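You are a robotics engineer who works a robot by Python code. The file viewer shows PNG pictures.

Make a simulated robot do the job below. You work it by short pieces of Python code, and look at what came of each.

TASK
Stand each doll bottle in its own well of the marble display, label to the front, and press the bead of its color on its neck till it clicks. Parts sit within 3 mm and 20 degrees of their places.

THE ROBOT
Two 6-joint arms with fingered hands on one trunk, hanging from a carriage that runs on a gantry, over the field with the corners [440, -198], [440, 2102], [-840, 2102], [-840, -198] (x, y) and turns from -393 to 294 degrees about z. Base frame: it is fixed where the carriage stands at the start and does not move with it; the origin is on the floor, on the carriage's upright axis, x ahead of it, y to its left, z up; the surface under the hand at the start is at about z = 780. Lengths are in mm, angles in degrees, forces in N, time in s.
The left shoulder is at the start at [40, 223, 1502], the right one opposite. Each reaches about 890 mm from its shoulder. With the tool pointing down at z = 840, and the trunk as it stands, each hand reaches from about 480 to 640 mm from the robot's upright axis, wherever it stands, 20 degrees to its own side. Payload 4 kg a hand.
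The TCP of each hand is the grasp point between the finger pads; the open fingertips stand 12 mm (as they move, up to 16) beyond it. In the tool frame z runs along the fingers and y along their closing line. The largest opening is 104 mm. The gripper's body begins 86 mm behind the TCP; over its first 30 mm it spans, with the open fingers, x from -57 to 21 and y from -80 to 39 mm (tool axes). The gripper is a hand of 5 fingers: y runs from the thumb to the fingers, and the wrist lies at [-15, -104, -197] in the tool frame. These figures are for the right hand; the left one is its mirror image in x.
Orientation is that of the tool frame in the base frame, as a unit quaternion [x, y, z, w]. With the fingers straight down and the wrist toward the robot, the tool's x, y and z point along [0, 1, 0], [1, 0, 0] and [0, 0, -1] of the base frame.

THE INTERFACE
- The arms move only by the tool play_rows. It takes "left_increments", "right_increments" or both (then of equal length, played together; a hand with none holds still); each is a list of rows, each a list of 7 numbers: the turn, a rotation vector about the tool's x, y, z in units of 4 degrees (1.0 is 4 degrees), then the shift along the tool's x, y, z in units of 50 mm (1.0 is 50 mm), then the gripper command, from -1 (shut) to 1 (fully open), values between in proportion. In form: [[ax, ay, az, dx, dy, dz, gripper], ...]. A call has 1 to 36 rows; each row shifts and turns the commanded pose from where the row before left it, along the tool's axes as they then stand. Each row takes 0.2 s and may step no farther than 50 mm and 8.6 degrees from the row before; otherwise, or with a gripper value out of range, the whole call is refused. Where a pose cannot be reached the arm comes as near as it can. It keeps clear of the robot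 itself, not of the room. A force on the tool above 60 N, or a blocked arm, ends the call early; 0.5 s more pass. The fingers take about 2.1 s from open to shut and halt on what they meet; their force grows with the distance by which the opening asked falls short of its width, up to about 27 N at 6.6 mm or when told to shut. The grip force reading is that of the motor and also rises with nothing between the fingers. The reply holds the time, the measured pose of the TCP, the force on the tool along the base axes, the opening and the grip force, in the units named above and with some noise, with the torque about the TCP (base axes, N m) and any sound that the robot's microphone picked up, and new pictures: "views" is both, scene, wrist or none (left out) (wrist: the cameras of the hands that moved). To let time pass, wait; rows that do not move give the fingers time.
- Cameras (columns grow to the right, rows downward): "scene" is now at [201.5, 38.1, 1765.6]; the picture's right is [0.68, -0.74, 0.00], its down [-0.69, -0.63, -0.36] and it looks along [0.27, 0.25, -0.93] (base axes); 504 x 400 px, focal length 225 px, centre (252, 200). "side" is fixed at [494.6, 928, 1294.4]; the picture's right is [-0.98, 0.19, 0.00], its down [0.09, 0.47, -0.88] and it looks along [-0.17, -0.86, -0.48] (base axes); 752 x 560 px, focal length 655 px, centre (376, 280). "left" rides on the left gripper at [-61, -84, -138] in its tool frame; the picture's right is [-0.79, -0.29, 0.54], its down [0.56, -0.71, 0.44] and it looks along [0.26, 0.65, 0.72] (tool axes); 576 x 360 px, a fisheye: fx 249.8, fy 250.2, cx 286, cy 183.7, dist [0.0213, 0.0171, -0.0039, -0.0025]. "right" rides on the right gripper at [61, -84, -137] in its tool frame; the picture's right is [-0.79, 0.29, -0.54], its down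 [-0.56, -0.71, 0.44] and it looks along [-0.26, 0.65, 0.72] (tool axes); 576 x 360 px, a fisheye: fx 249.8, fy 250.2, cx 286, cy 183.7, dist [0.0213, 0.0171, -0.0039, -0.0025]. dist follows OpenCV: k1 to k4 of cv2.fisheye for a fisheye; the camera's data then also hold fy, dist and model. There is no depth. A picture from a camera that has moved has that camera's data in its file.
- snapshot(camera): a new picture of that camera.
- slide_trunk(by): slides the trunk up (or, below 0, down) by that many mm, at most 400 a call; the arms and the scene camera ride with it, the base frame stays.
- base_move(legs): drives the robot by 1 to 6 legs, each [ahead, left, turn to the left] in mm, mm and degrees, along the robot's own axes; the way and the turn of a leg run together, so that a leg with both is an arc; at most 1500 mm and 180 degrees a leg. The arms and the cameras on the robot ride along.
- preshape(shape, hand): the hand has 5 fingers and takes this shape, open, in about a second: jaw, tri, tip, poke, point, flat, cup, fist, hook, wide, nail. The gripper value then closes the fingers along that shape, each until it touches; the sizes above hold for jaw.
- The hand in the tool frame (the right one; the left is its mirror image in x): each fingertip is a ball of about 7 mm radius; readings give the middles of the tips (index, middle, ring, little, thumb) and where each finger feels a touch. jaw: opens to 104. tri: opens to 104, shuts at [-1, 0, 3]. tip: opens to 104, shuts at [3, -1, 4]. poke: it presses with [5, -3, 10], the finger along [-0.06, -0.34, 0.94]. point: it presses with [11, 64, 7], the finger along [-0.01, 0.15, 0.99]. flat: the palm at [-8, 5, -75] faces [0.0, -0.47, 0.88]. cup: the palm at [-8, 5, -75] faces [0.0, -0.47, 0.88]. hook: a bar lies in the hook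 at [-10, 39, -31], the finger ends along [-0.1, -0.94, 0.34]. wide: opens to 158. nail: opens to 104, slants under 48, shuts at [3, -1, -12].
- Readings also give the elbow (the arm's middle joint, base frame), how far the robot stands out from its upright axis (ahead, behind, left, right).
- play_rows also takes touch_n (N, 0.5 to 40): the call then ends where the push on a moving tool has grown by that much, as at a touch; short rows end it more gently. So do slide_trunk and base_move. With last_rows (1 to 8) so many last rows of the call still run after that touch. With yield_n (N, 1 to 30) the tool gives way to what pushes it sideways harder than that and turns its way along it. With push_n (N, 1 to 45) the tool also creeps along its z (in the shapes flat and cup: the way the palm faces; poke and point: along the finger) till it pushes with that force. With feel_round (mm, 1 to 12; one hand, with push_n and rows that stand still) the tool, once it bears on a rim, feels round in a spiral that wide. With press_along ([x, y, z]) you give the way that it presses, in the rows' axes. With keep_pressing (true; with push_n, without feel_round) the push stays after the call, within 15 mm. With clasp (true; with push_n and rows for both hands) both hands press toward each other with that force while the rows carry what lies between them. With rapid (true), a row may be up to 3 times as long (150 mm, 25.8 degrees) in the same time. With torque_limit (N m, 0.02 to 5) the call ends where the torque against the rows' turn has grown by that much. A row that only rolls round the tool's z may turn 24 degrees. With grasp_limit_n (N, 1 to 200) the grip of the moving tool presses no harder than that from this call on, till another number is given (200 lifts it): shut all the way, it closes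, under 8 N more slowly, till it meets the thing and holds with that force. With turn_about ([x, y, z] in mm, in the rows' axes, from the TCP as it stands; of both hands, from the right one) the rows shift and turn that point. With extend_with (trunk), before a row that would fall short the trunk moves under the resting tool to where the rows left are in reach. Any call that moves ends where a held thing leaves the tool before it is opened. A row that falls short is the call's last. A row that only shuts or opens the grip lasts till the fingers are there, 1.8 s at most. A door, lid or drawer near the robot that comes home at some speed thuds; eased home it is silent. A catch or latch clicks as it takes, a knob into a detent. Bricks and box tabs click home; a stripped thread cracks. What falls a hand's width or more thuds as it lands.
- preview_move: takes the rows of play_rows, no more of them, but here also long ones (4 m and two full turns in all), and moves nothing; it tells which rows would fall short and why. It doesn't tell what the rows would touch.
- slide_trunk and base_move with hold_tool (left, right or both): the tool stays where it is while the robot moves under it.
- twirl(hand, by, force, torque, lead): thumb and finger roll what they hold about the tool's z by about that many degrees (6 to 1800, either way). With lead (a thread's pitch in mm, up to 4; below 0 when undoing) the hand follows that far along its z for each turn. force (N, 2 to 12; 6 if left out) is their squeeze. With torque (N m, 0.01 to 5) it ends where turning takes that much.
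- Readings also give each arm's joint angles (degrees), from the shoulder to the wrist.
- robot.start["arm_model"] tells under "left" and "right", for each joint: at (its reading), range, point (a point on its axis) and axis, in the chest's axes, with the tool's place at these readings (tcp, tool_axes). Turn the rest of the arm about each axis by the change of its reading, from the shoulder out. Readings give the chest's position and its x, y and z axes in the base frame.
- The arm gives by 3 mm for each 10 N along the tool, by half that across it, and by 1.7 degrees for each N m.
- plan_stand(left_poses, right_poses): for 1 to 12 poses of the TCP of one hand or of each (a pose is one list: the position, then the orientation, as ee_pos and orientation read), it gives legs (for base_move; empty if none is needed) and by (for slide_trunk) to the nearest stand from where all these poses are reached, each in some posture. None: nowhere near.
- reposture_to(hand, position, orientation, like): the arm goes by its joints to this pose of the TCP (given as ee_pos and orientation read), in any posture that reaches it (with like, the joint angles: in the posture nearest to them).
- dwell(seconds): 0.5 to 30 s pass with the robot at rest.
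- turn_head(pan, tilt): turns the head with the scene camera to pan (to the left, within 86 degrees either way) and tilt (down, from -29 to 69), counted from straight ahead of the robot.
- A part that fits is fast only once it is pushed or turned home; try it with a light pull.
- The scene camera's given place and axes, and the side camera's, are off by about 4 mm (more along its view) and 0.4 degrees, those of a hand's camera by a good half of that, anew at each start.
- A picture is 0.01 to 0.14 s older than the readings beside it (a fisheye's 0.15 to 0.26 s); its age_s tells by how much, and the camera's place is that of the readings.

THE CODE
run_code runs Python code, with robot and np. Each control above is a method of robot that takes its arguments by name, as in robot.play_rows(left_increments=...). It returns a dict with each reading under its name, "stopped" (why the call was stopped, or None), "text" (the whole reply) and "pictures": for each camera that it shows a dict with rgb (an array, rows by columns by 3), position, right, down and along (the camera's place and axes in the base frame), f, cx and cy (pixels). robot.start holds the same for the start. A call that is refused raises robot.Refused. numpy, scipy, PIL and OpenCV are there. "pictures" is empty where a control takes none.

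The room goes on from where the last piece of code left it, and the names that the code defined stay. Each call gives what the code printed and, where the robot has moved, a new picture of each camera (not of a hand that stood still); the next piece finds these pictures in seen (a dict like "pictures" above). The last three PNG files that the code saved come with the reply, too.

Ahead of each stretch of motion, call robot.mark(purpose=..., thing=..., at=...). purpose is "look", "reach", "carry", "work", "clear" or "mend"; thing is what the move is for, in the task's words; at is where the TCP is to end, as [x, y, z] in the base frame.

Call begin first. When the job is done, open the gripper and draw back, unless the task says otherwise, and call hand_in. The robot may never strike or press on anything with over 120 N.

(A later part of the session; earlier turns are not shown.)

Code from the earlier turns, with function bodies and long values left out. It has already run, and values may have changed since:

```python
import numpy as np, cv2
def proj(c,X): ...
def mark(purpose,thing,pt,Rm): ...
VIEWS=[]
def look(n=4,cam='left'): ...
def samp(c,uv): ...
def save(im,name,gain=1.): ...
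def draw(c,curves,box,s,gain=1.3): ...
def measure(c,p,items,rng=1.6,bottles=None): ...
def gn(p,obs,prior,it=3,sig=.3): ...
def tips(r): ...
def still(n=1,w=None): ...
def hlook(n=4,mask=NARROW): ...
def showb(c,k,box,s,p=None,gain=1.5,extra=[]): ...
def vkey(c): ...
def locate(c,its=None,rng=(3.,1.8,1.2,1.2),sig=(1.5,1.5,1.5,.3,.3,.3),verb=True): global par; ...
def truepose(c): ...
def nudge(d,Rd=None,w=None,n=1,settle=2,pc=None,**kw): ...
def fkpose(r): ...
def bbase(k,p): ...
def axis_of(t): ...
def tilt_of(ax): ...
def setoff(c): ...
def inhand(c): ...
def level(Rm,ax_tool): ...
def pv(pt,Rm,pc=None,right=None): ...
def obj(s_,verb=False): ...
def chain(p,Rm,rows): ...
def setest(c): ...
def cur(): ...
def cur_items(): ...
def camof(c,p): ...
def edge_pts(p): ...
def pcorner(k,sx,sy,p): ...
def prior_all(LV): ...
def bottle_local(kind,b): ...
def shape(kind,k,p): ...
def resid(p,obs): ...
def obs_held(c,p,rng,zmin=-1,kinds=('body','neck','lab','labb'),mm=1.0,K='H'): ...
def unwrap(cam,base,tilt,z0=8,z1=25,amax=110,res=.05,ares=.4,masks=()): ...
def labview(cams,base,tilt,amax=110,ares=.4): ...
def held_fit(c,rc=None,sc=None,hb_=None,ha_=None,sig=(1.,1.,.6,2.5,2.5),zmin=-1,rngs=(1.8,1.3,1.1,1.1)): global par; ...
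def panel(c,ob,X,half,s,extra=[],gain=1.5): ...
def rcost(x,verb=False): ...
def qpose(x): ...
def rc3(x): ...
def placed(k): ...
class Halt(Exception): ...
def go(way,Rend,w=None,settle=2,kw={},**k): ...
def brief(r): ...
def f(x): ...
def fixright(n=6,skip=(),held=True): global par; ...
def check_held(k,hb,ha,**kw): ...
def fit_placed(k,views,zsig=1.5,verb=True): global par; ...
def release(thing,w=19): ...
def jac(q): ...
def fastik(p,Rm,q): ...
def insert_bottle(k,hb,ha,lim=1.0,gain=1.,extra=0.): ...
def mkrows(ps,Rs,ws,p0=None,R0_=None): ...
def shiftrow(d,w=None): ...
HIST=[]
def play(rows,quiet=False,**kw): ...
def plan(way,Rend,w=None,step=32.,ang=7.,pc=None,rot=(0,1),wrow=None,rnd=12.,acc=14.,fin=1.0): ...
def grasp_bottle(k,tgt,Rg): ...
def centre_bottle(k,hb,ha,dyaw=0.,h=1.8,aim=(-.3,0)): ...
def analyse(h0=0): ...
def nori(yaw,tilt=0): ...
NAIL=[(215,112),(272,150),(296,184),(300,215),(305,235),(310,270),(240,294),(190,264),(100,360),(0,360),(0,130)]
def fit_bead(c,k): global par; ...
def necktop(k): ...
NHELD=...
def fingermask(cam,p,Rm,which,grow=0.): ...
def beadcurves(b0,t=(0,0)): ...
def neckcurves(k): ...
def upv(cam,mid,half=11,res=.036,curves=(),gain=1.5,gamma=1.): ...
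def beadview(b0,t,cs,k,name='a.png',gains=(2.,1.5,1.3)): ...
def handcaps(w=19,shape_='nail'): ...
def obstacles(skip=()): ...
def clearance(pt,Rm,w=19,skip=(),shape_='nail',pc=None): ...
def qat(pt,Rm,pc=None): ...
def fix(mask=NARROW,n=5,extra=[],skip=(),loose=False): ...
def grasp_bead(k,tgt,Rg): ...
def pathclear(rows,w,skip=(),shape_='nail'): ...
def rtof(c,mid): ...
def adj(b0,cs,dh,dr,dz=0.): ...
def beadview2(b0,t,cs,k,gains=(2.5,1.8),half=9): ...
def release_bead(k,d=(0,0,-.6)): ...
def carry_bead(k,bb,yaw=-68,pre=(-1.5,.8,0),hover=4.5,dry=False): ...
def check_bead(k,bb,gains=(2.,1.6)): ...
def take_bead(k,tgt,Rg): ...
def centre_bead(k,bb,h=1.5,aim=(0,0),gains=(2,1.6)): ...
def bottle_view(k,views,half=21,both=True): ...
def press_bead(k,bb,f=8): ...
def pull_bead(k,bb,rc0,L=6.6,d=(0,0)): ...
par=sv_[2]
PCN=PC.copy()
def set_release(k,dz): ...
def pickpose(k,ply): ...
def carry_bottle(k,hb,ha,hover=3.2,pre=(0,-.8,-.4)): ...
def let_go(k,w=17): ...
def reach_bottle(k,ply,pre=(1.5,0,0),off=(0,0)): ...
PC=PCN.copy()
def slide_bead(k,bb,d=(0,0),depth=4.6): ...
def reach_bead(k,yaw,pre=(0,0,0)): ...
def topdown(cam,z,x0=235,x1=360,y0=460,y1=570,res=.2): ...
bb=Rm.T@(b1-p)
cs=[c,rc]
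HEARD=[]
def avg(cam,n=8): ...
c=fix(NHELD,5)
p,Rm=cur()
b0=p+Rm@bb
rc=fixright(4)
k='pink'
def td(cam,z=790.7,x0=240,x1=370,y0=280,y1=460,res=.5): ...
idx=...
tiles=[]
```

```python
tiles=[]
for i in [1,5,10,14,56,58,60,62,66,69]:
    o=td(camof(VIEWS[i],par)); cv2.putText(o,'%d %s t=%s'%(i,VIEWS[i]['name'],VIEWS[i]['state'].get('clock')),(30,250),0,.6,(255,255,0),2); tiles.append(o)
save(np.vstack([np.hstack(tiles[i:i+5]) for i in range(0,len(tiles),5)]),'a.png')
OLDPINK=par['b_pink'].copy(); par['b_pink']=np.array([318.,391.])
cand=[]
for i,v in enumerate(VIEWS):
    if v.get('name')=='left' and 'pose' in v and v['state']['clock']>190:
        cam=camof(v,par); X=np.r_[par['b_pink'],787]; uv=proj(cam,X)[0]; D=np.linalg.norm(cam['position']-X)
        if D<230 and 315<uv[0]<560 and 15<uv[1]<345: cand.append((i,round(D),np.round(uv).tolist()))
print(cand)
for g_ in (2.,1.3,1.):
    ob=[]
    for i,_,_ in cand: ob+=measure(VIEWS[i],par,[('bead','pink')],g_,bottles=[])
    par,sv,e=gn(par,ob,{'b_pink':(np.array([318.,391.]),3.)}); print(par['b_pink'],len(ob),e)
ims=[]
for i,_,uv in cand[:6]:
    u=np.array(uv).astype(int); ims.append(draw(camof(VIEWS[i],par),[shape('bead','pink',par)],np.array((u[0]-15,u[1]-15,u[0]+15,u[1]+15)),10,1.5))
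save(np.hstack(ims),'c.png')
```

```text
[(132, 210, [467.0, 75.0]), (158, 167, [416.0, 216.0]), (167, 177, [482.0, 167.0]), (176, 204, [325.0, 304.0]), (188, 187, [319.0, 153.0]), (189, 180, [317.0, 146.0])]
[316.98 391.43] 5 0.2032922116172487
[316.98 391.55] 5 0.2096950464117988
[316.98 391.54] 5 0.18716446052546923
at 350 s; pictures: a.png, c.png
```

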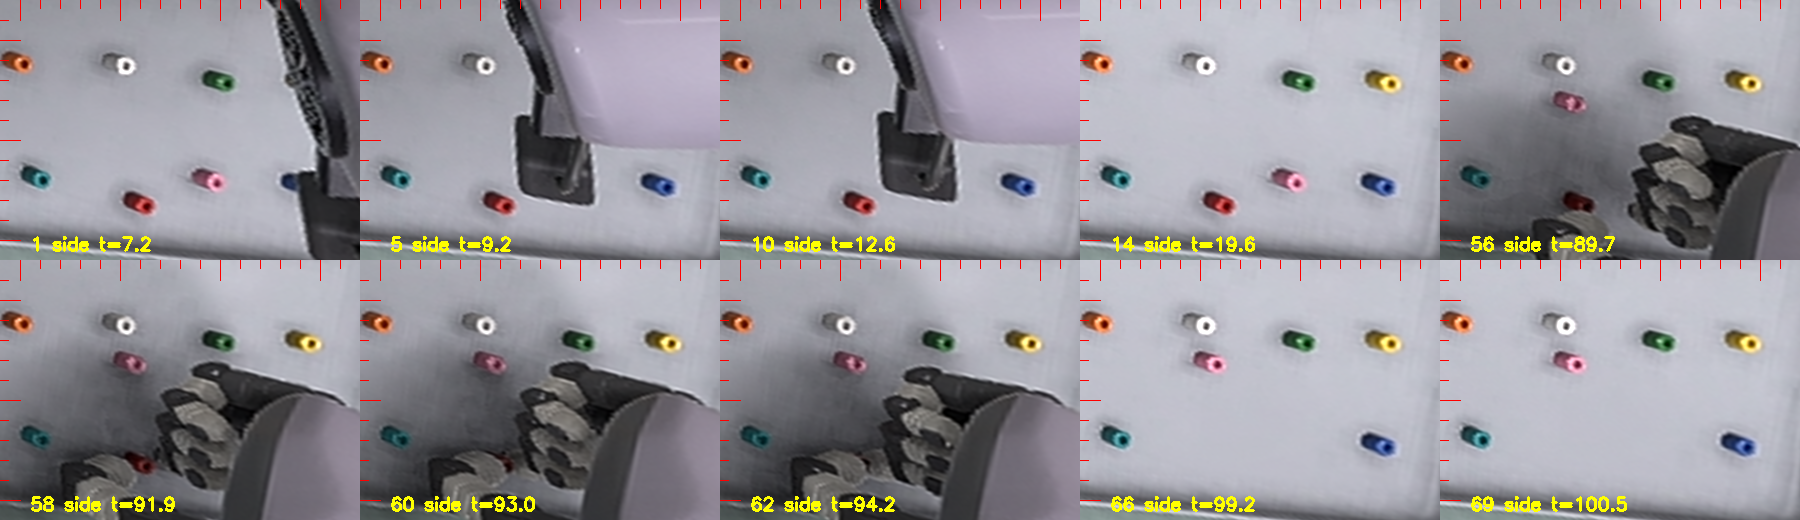

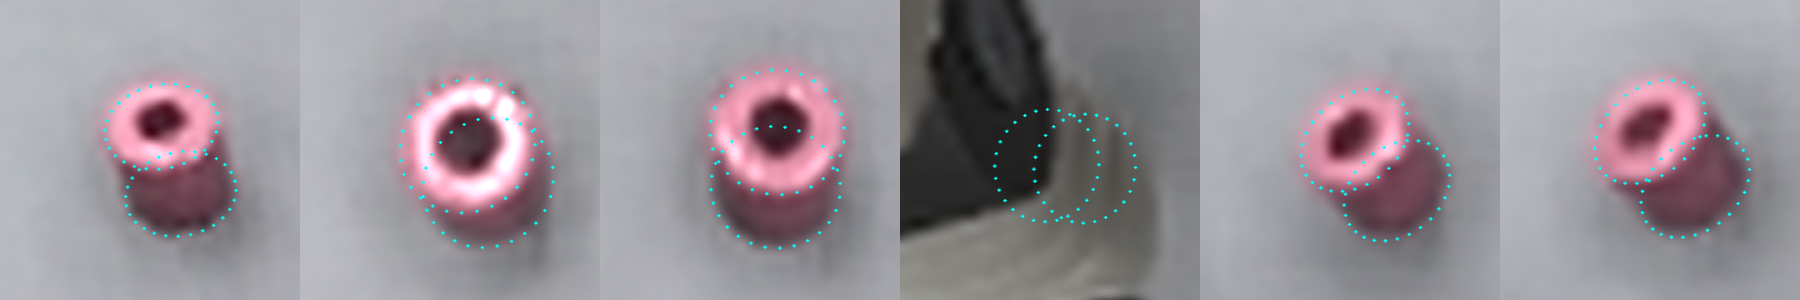

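```python
tiles=[]
for i,v in enumerate(VIEWS[:57]):
    if v.get('name')=='left' and 'pose' in v and v['state']['clock']>19 and v['pose'][0][1]>180:
        o=td(camof(v,par)); cv2.putText(o,'%d t=%s'%(i,v['state'].get('clock')),(30,250),0,.6,(255,255,0),2); tiles.append(o)
while len(tiles)%5: tiles.append(tiles[0]*0)
save(np.vstack([np.hstack(tiles[i:i+5]) for i in range(0,len(tiles),5)]),'a.png')
for h in HIST:
    if 84<h['r']['clock']<90:
        print(h['r']['clock'],len(h['rows']),h['r']['stopped'],[l for l in h['r']['text'].split('\n') if 'heard' in l])
        p_,R_=h['start']
        for r_ in h['rows']:
            p_,R_=chain(p_,R_,[r_]); print('   ',np.round(p_+R_@PCN),round((r_[6]+1)*52))
```

```text
84.1 1 None []
    [360. 141. 828.] 19
85.6 5 None []
    [360. 141. 839.] 19
    [360. 144. 863.] 19
    [353. 169. 874.] 19
    [350. 181. 878.] 19
    [348. 186. 880.] 19
89.7 15 None []
    [344. 196. 878.] 19
    [334. 218. 873.] 19
    [322. 244. 868.] 19
    [310. 269. 863.] 19
    [298. 295. 857.] 19
    [287. 321. 852.] 19
    [275. 347. 846.] 19
    [268. 370. 832.] 19
    [268. 380. 817.] 19
    [268. 385. 811.] 19
    [268. 387. 808.] 19
    [268. 387. 807.] 19
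    [268. 387. 807.] 19
    [268. 387. 807.] 19
    [268. 387. 807.] 19
at 350 s; pictures: a.png
```

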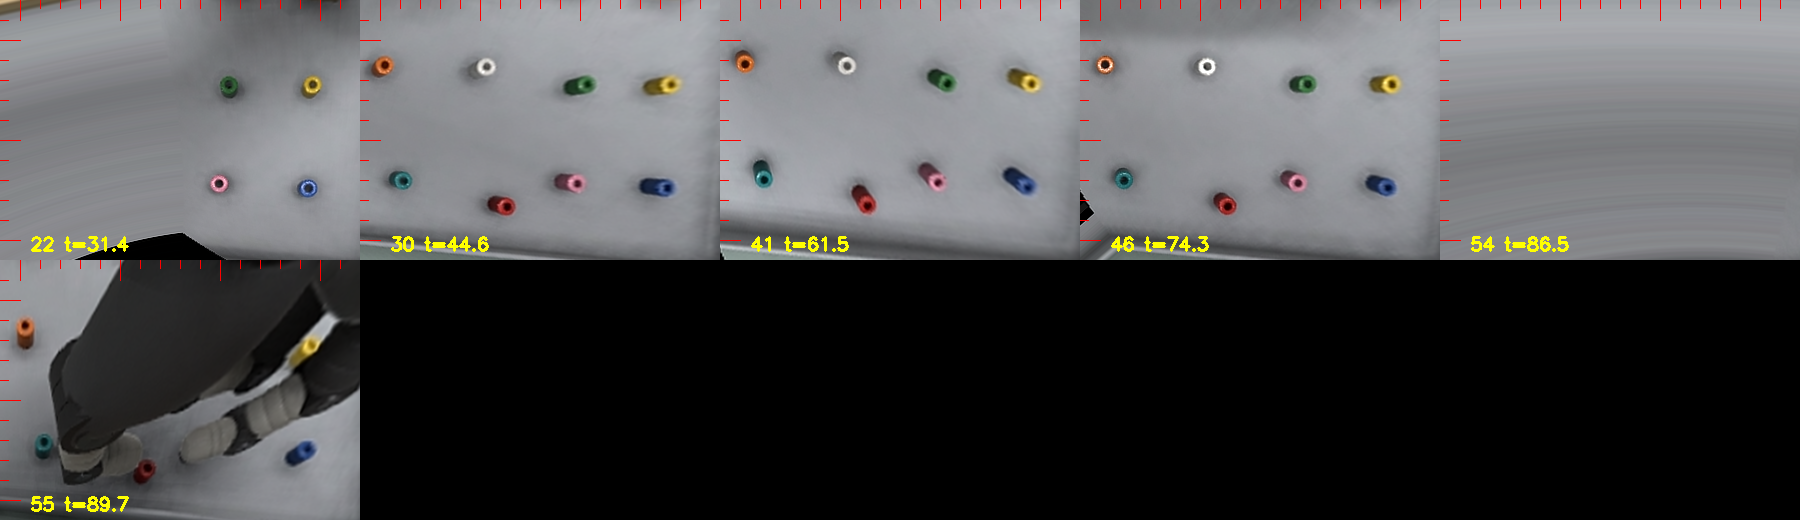

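```python
p,Rm=cur(); pc0=p+Rm@PC; tgt=np.r_[par['b_'+k],par['floor'][0]]; Rg=nori(-70)
way=[np.r_[pc0[:2]*.8+tgt[:2]*.2,tgt[2]+27],np.r_[tgt[:2],tgt[2]+27],tgt+[0,0,16]]
kw=dict(rnd=8,step=20,fin=1.)
cl=pathclear(plan(way,Rg,**kw),19,[]); print(cl, qat(tgt+[0,0,7.5],Rg))
assert min(x[0] for x in cl)>3
mark("mend",k+" bead",tgt+[0,0,7.6],Rg)
r=go(way,Rg,settle=3,**kw)
c=fix(NAIL,6); print('pinch - bead',cur()[0]+cur()[1]@PC-tgt)
save(draw(camof(c,par),[shape('bead',k,par)],np.array((255,180,325,275)),7,1.8),'c.png')
```

```text
[(np.float64(31.8), 'pink bead'), (np.float64(23.5), 'pink bead'), (np.float64(15.7), 'pink bead'), (np.float64(12.1), 'pink bead'), (np.float64(8.2), 'pink bead'), (np.float64(6.7), 'pink bead'), (np.float64(6.2), 'pink bead')] (array([-32.,  44.,  94.,  55., -24., -18.]), np.float64(0.0))
t 351.8 pinch [315.51 392.92 799.11] F [0.0, 0.5, -0.3] w 18.2 gf 0.1 idx [ -7.7  16.2 -12.4] th [  0.2 -17.5 -12.4] ['left_mean force: [-0.21, 0.02, 0.02]']
   rows 10 reading-est [-1.49  1.35  0.36]
fix: true-est [-0.38  0.78 -0.05] [-0.1   0.14 -0.04] true-reading [ 1.11 -0.57 -0.4 ] n 15 res 0.17
pinch - bead [-0.35  0.8  15.96]
at 352 s; pictures: scene, left, side, c.png
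```

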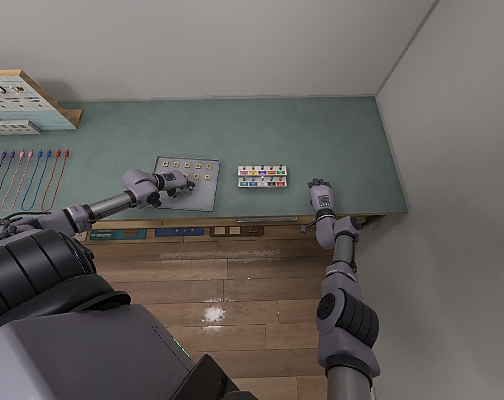

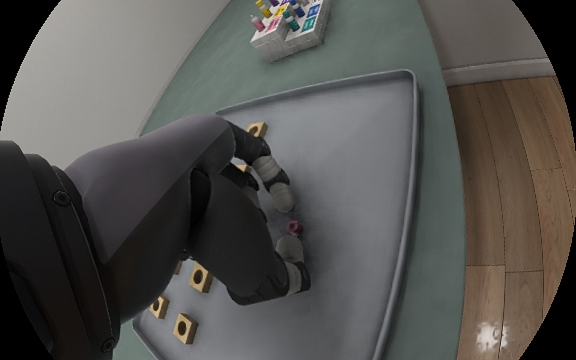

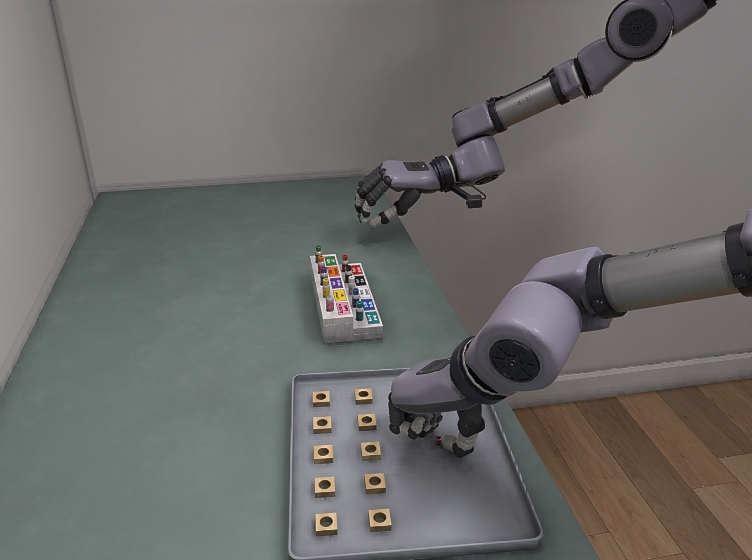

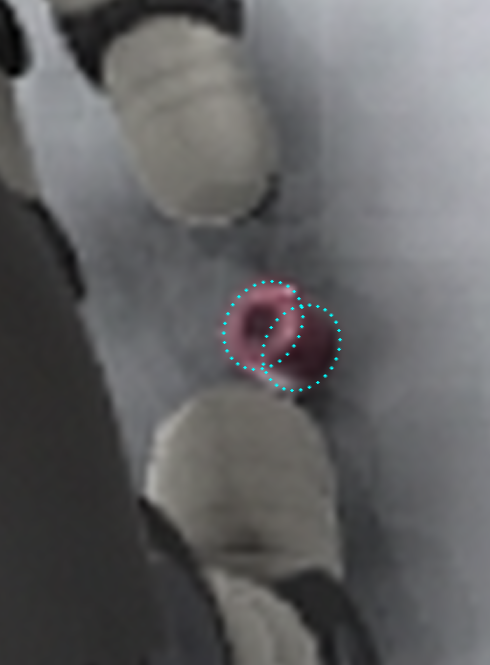

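```python
bb=np.array([-3.5,-3.0,-3.7])
mark("reach",k+" bead",tgt+[0,0,7.6],Rg)
take_bead(k,tgt+[-.2,0,0],Rg)
carry_bead(k,bb,yaw=-66,pre=(-1.3,-.6,0),hover=4.6)
cs=check_bead(k,bb,(1.8,1.3))
```

```text
t 352.7 pinch [315.81 390.32 793.91] F [0.4, -0.6, 0.7] w 18.2 gf 0.1 idx [ -7.7  16.2 -12.4] th [  0.2 -17.5 -12.4] []
   rows 4 reading-est [-0.99 -1.25  0.16]
t 353.8 pinch [316.5  391.74 790.91] F [0.9, -0.3, 1.1] w 18.3 gf 0.1 idx [ -7.7  16.2 -12.4] th [  0.2 -17.5 -12.4] ['left_mean force: [0.07, 0.0, 0.16]', 'left_touch: [[-8.9, 16.2, -5.0], -, -, -, [-5.1, -13.1, -5.4]]']
t 355.9 pinch [316.51 390.32 789.71] F [-0.1, -0.9, 2.9] w 6.7 gf 5.5 idx [ -7.1   7.  -13.2] th [ -0.3 -11.2 -13.7] ['left_mean force: [-0.09, -0.14, 2.22]', 'left_touch: [[-4.3, 3.7, -9.9], -, -, -, [-2.9, -7.1, -12.9]]']
fix: true-est [0.18 0.02 0.16] [-0.12  0.1  -0.  ] true-reading [0.38 0.22 0.16] n 14 res 0.18
pinch - bead [ 0.11 -1.01  7.12]
clear (np.float64(12.7), 'yellow top') (np.float64(12.7), 'yellow top')
t 359.8 pinch [406.5  139.22 857.98] F [-0.3, 0.1, -0.1] w 6.1 gf 5.3 idx [ -6.8   7.3 -12.2] th [ -0.3 -11.2 -13.7] ['left_mean force: [-0.02, -0.07, 0.21]', 'left_touch: [[-5.4, 2.3, -13.4], -, -, -, [-2.9, -6.3, -13.9]]']
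   rows 19 reading-est [ 1.22  0.59 -0.45]
fix: true-est [ 0.84  0.18 -1.22] [ 0.05 -0.12 -0.05] true-reading [-0.37 -0.41 -0.78] n 11 res 0.29
right cam moved [-0.04  0.    0.03  0.   -0.    0.  ] 0.22
bead bottom - neck top [-0.46 -0.42  3.37]
at 360 s; pictures: scene, left, side, c.png, a.png
```

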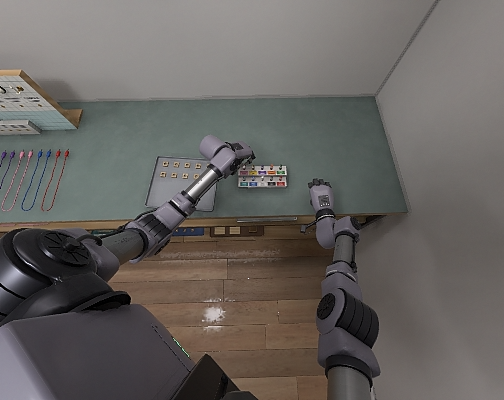

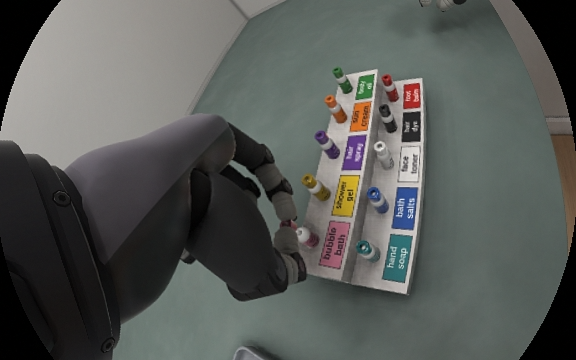

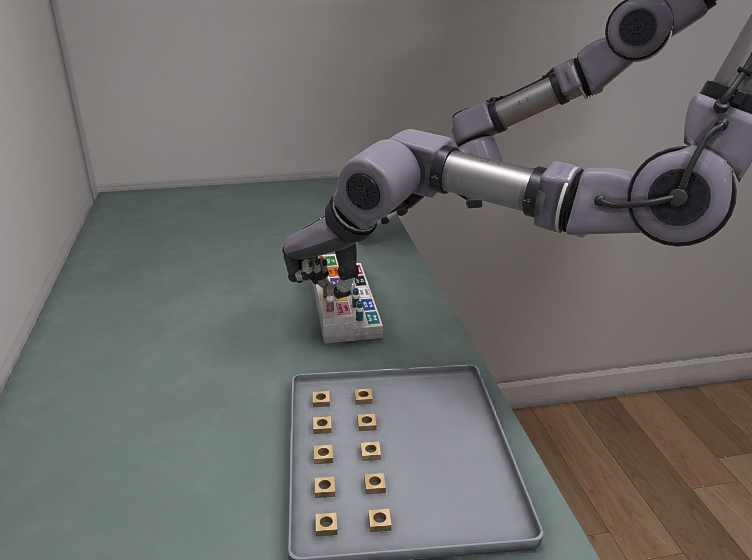

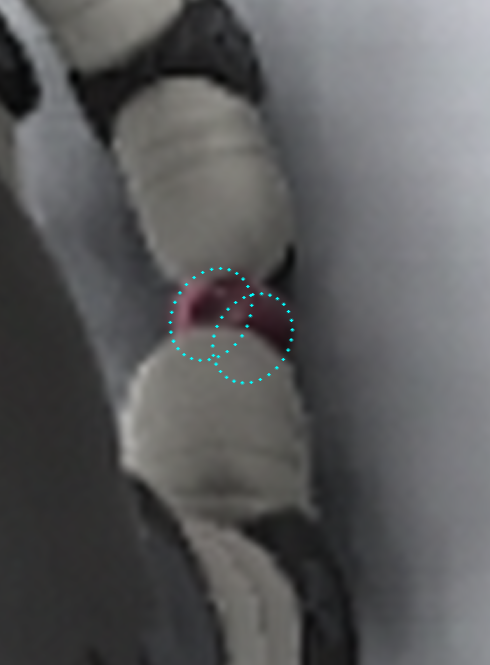

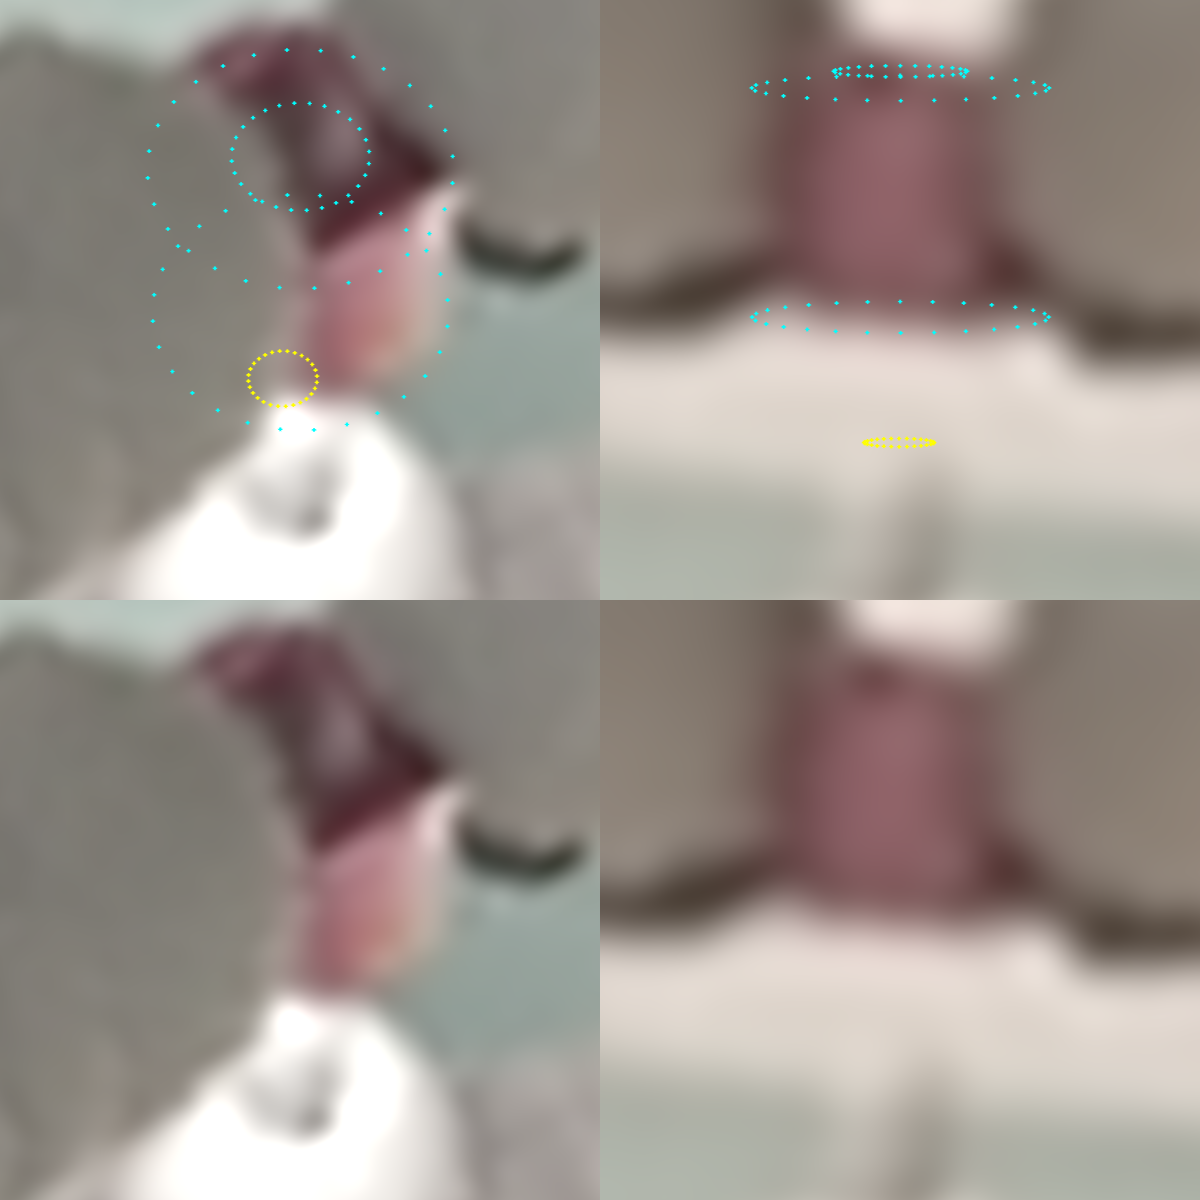

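```python
p,Rm=cur(); b0=p+Rm@bb; b1=b0+[.35,0,.45]; bb=Rm.T@(b1-p); print(bb,b1-necktop(k))
cs=slide_bead(k,bb,(-.1,.1),depth=4.9)
```

```text
[-3.23 -2.78 -4.15] [-0.11 -0.42  3.82]
t 362.3 pinch [405.5  140.32 849.68] F [-0.2, -0.4, 0.2] w 6.0 gf 5.5 idx [ -6.8   7.3 -12.2] th [ -0.3 -11.2 -13.7] ['left_touch: [[-4.0, 2.4, -12.6], -, -, -, [-2.1, -5.8, -14.0]]']
None
fix: true-est [0.29 0.87 0.27] [-0.11 -0.12  0.01] true-reading [ 0.81 -0.54 -0.92] n 11 res 0.24
right cam moved [-0.01  0.01  0.01  0.   -0.    0.  ] 0.24
bead bottom - neck top [ 0.06  0.56 -4.64]
at 362 s; pictures: scene, left, side, a.png
```

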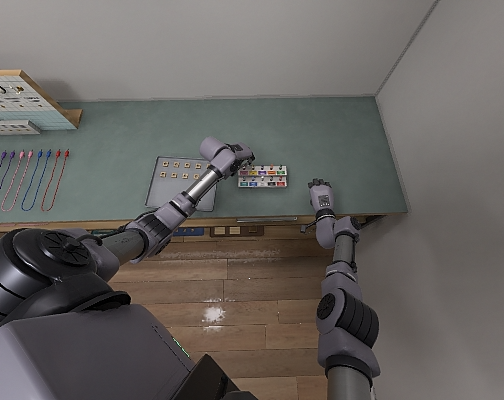

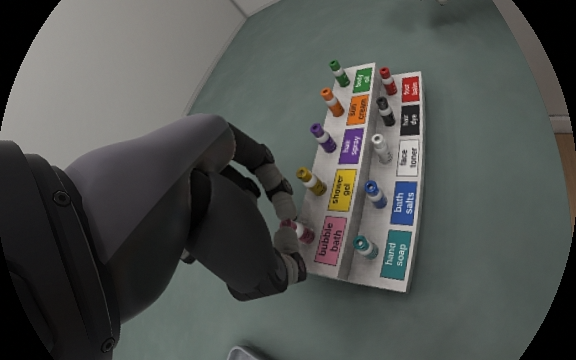

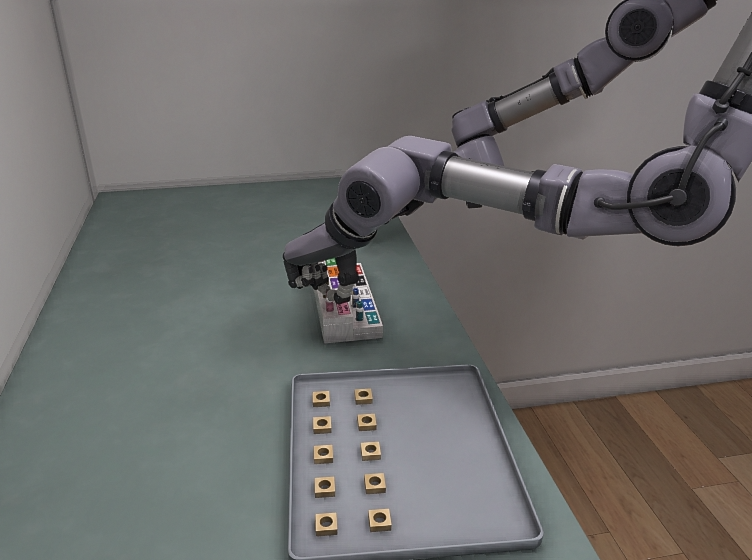

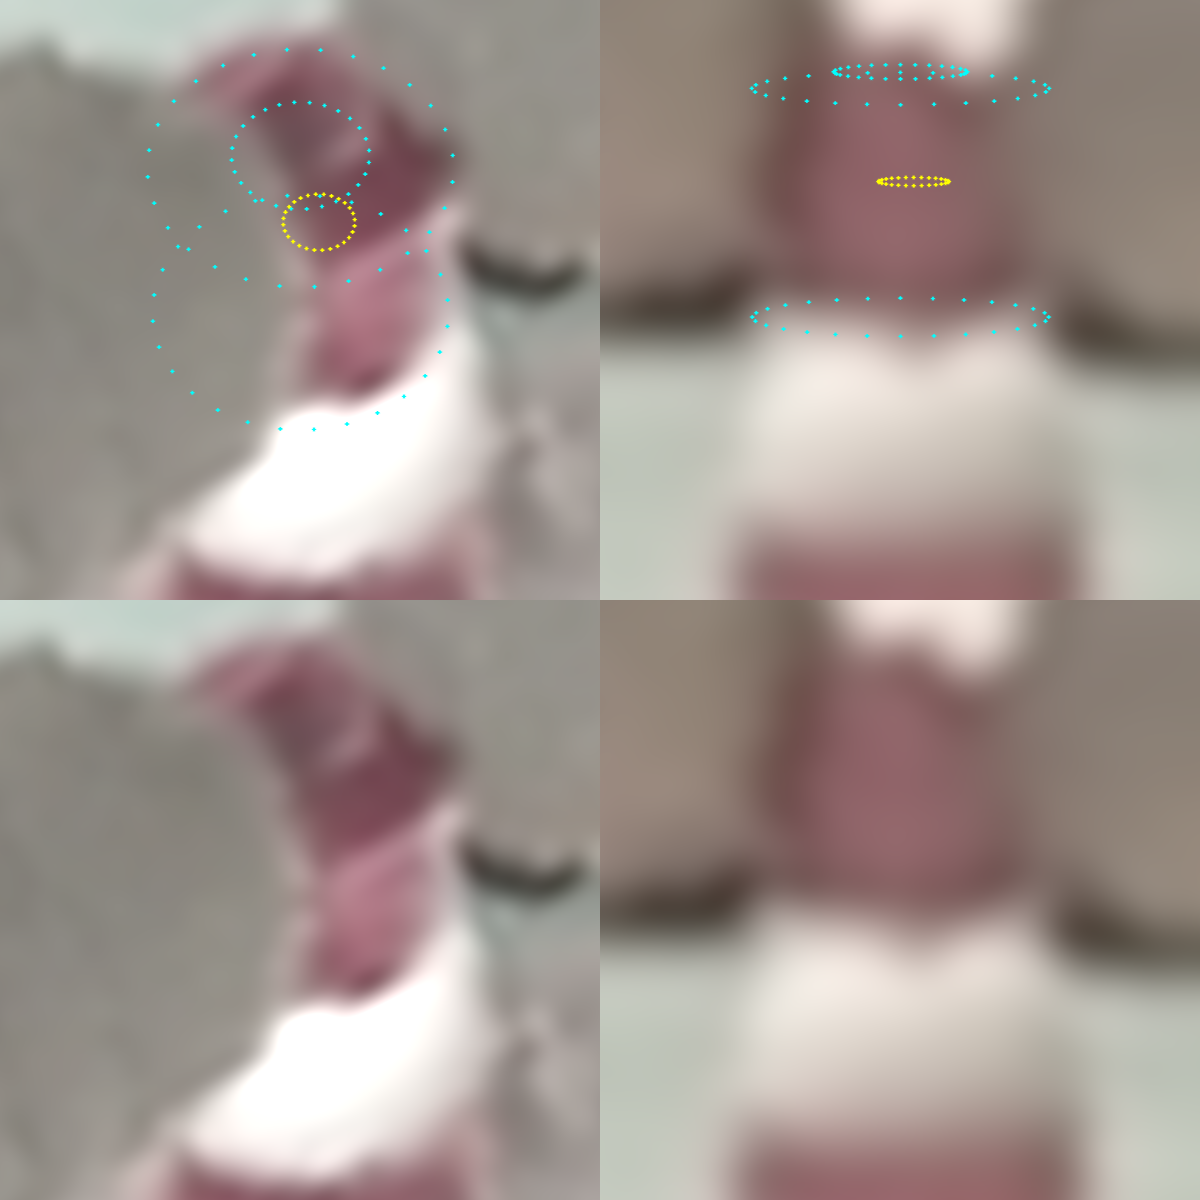

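```python
*cs,ok=press_bead(k,bb,5)
if ok: cs2=pull_bead(k,bb,cs[1],L=5.)
```

```text
t 363.5 pinch [406.99 138.14 846.98] F [-0.8, -0.8, 4.9] w 4.1 gf 9.9 idx [ -5.7   6.5 -11.9] th [  0.8 -10.5 -13.8] ['left_mean force: [-0.45, -0.13, 3.75]', 'left_touch: [[-3.8, 2.4, -9.8], -, -, -, [-2.4, -5.7, -8.8]]']
[] None
fix: true-est [-0.55  0.63  0.73] [-0.07  0.06 -0.04] true-reading [-0.35  0.83  0.73] n 10 res 0.26
right cam moved [ 0.05 -0.04  0.11  0.   -0.   -0.  ] 0.2
bead bottom - neck top [ 0.4  -0.27 -5.68]
at 364 s; pictures: scene, side, a.png
```

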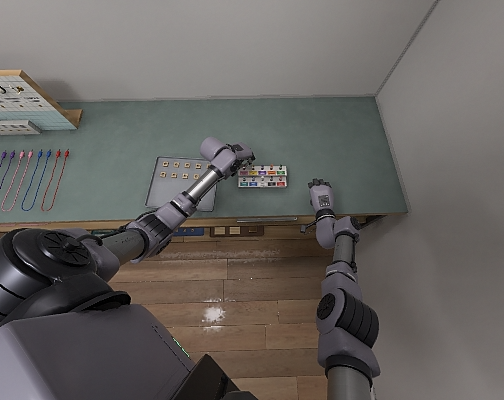

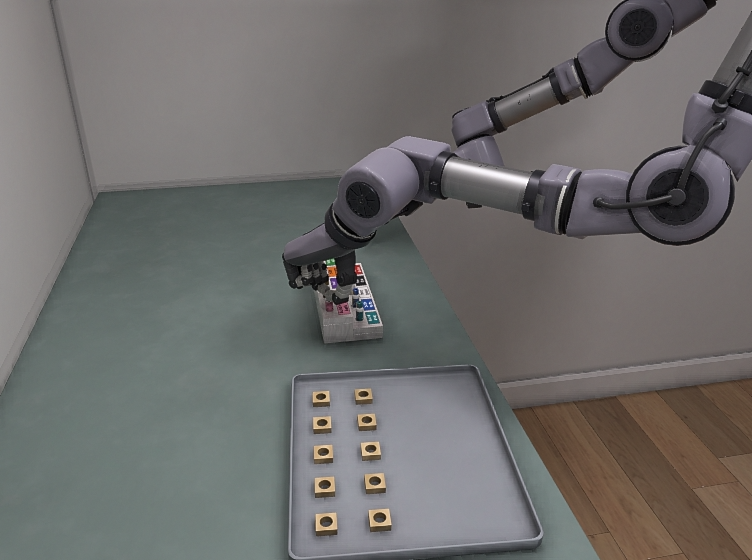

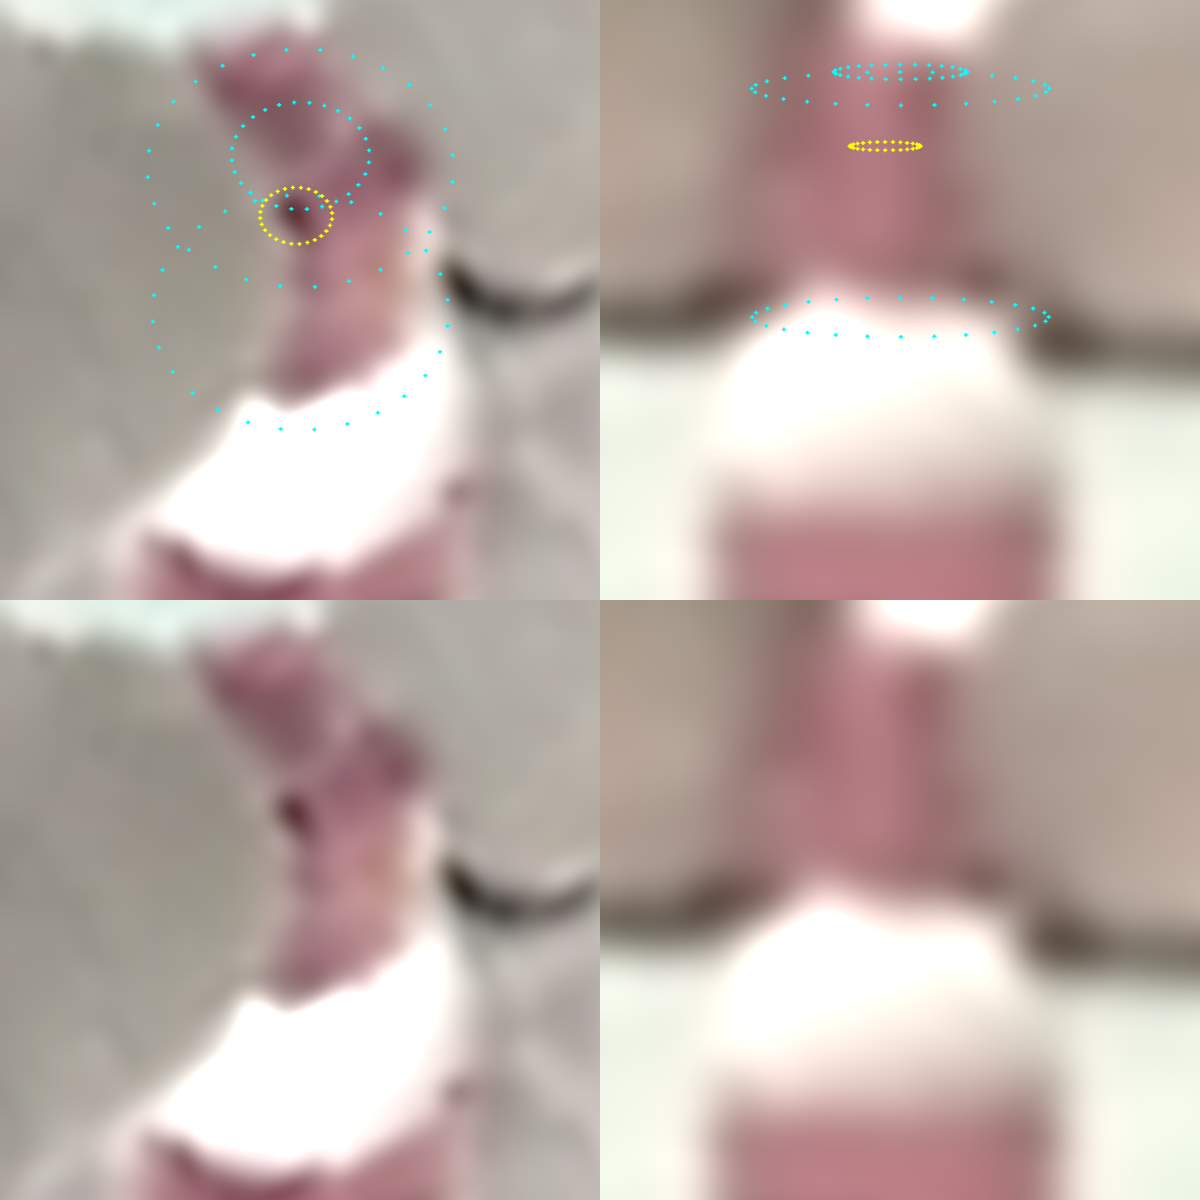

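```python
r=play([shiftrow((-.2,0,.8)),shiftrow((-.1,0,.8)),shiftrow((0,0,.8)),shiftrow((0,0,.8)),shiftrow((0,0,1.)),shiftrow((0,0,1.))]+still(3))
c=fix(NHELD,5); rc=fixright(5,skip=[k]); p,Rm=cur(); b0=p+Rm@bb; print('bead bottom - neck top',b0-necktop(k))
save(bottle_view(k,[cs[1],rc]),'b.png'); beadview2(b0,(0,0),(c,rc),k,gains=(1.8,1.2))
```

```text
t 365.4 pinch [405.1  139.12 849.98] F [0.5, -0.2, 0.1] w 2.9 gf 9.8 idx [ -5.8   6.2 -11.9] th [  0.8 -10.5 -13.8] ['left_mean force: [0.03, 0.31, -0.04]', 'left_touch: [[-3.5, 1.8, -11.4], -, -, -, [-1.8, -6.3, -11.9]]']
fix: true-est [ 0.08  0.28 -3.  ] [ 0.02  0.05 -0.01] true-reading [ 1.33  0.11 -0.06] n 11 res 0.25
right cam moved [-0.08  0.05 -0.09  0.    0.    0.  ] 0.23
bead bottom - neck top [ 0.19  0.01 -3.47]
at 366 s; pictures: scene, side, b.png, a.png
```

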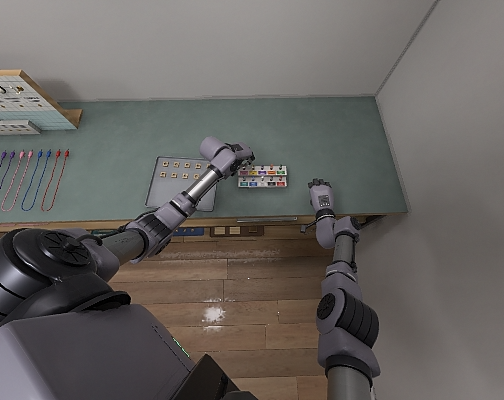

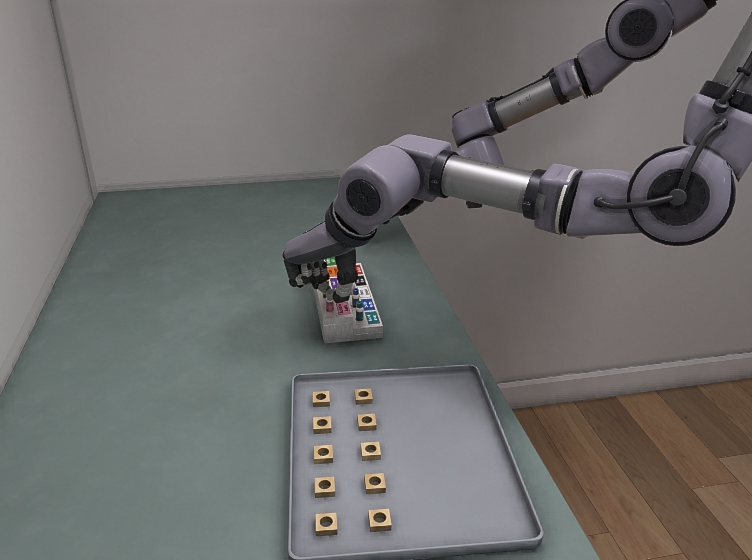

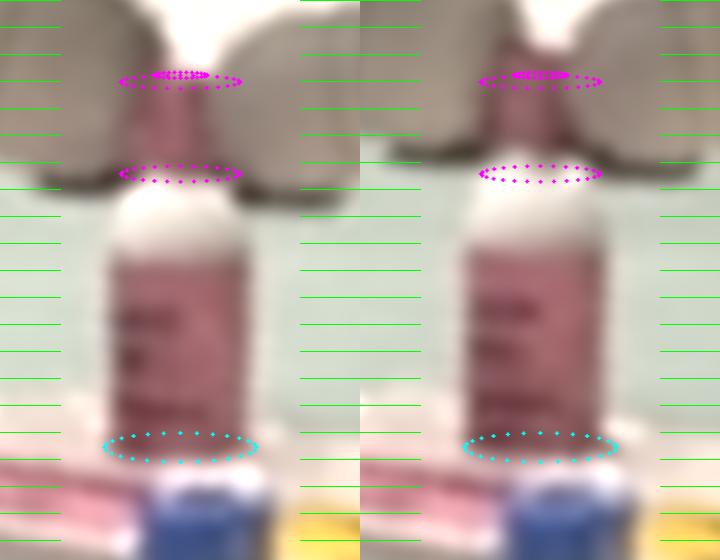

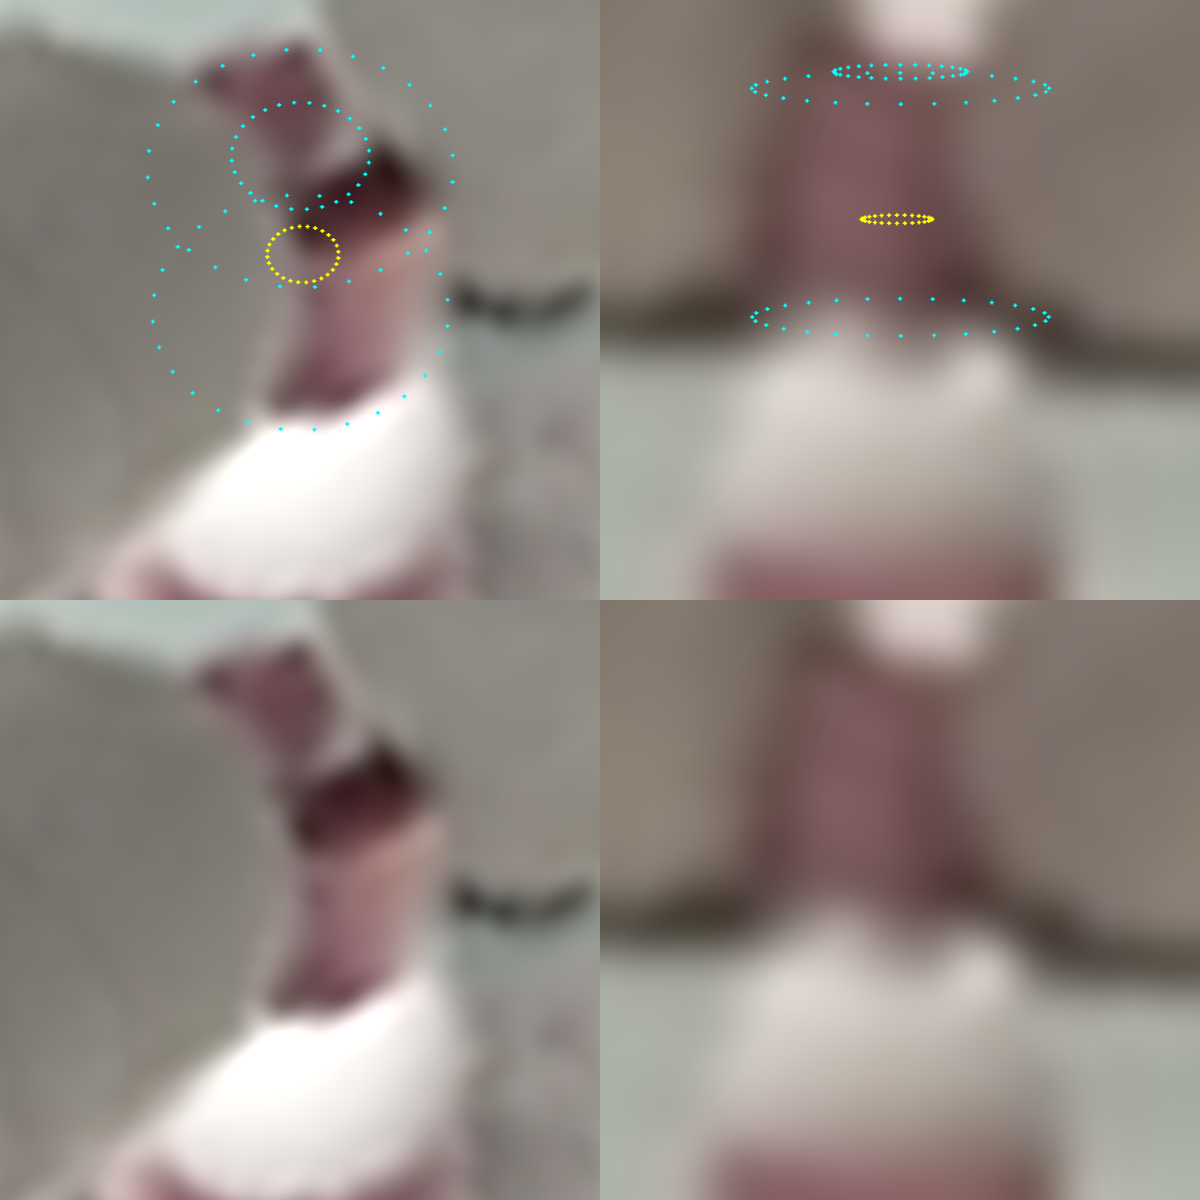

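```python
p,Rm=cur(); b0=p+Rm@bb; b1=adj(b0,(c,rc),-.6,-.75,.2); bb=Rm.T@(b1-p); print(bb,b1-necktop(k))
ax=axis_of(np.array([4.2,-6.7])); print(ax); ba=Rm.T@ax; Rp=level(Rm,ba)
nt=necktop(k)
print(clearance(nt+[0,0,2.],Rp,14.5,[('bottle',k)]),qat(nt+[0,0,3],Rp))
mark("mend",k+" bead",nt+[0,0,10],Rp)
go([nt+[0.2,-.1,2.6]],Rp,pc=bb,ang=3,step=2.,fin=.6,rot=(0,.7),settle=3)
cs=check_bead(k,bb,(1.8,1.3)); save(bottle_view(k,[rc,cs[1]]),'b.png')
```

```text
[-3.   -3.53 -4.35] [-0.1   0.74 -3.27]
[ 0.07 -0.12  0.99]
(np.float64(8.3), 'yellow top') (array([  4.,  18.,  85.,  28., -45., -13.]), np.float64(0.0))
t 367.6 pinch [405.14 141.08 856.31] F [-0.4, 0.0, -0.2] w 2.9 gf 10.5 idx [ -5.8   6.2 -11.9] th [  0.8 -10.5 -13.8] ['left_mean force: [0.15, 0.16, -0.36]', 'left_touch: [[-3.9, 1.8, -10.7], -, -, -, [-2.0, -6.9, -12.2]]']
   rows 8 reading-est [-1.03  1.81  0.31]
fix: true-est [-0.7   0.84 -0.01] [0.3  0.11 0.03] true-reading [ 0.33 -0.97 -0.32] n 11 res 0.26
right cam moved [ 0.01  0.05 -0.05  0.    0.    0.01] 0.25
bead bottom - neck top [-0.5   0.71  2.61]
at 368 s; pictures: scene, left, side, a.png, b.png
```

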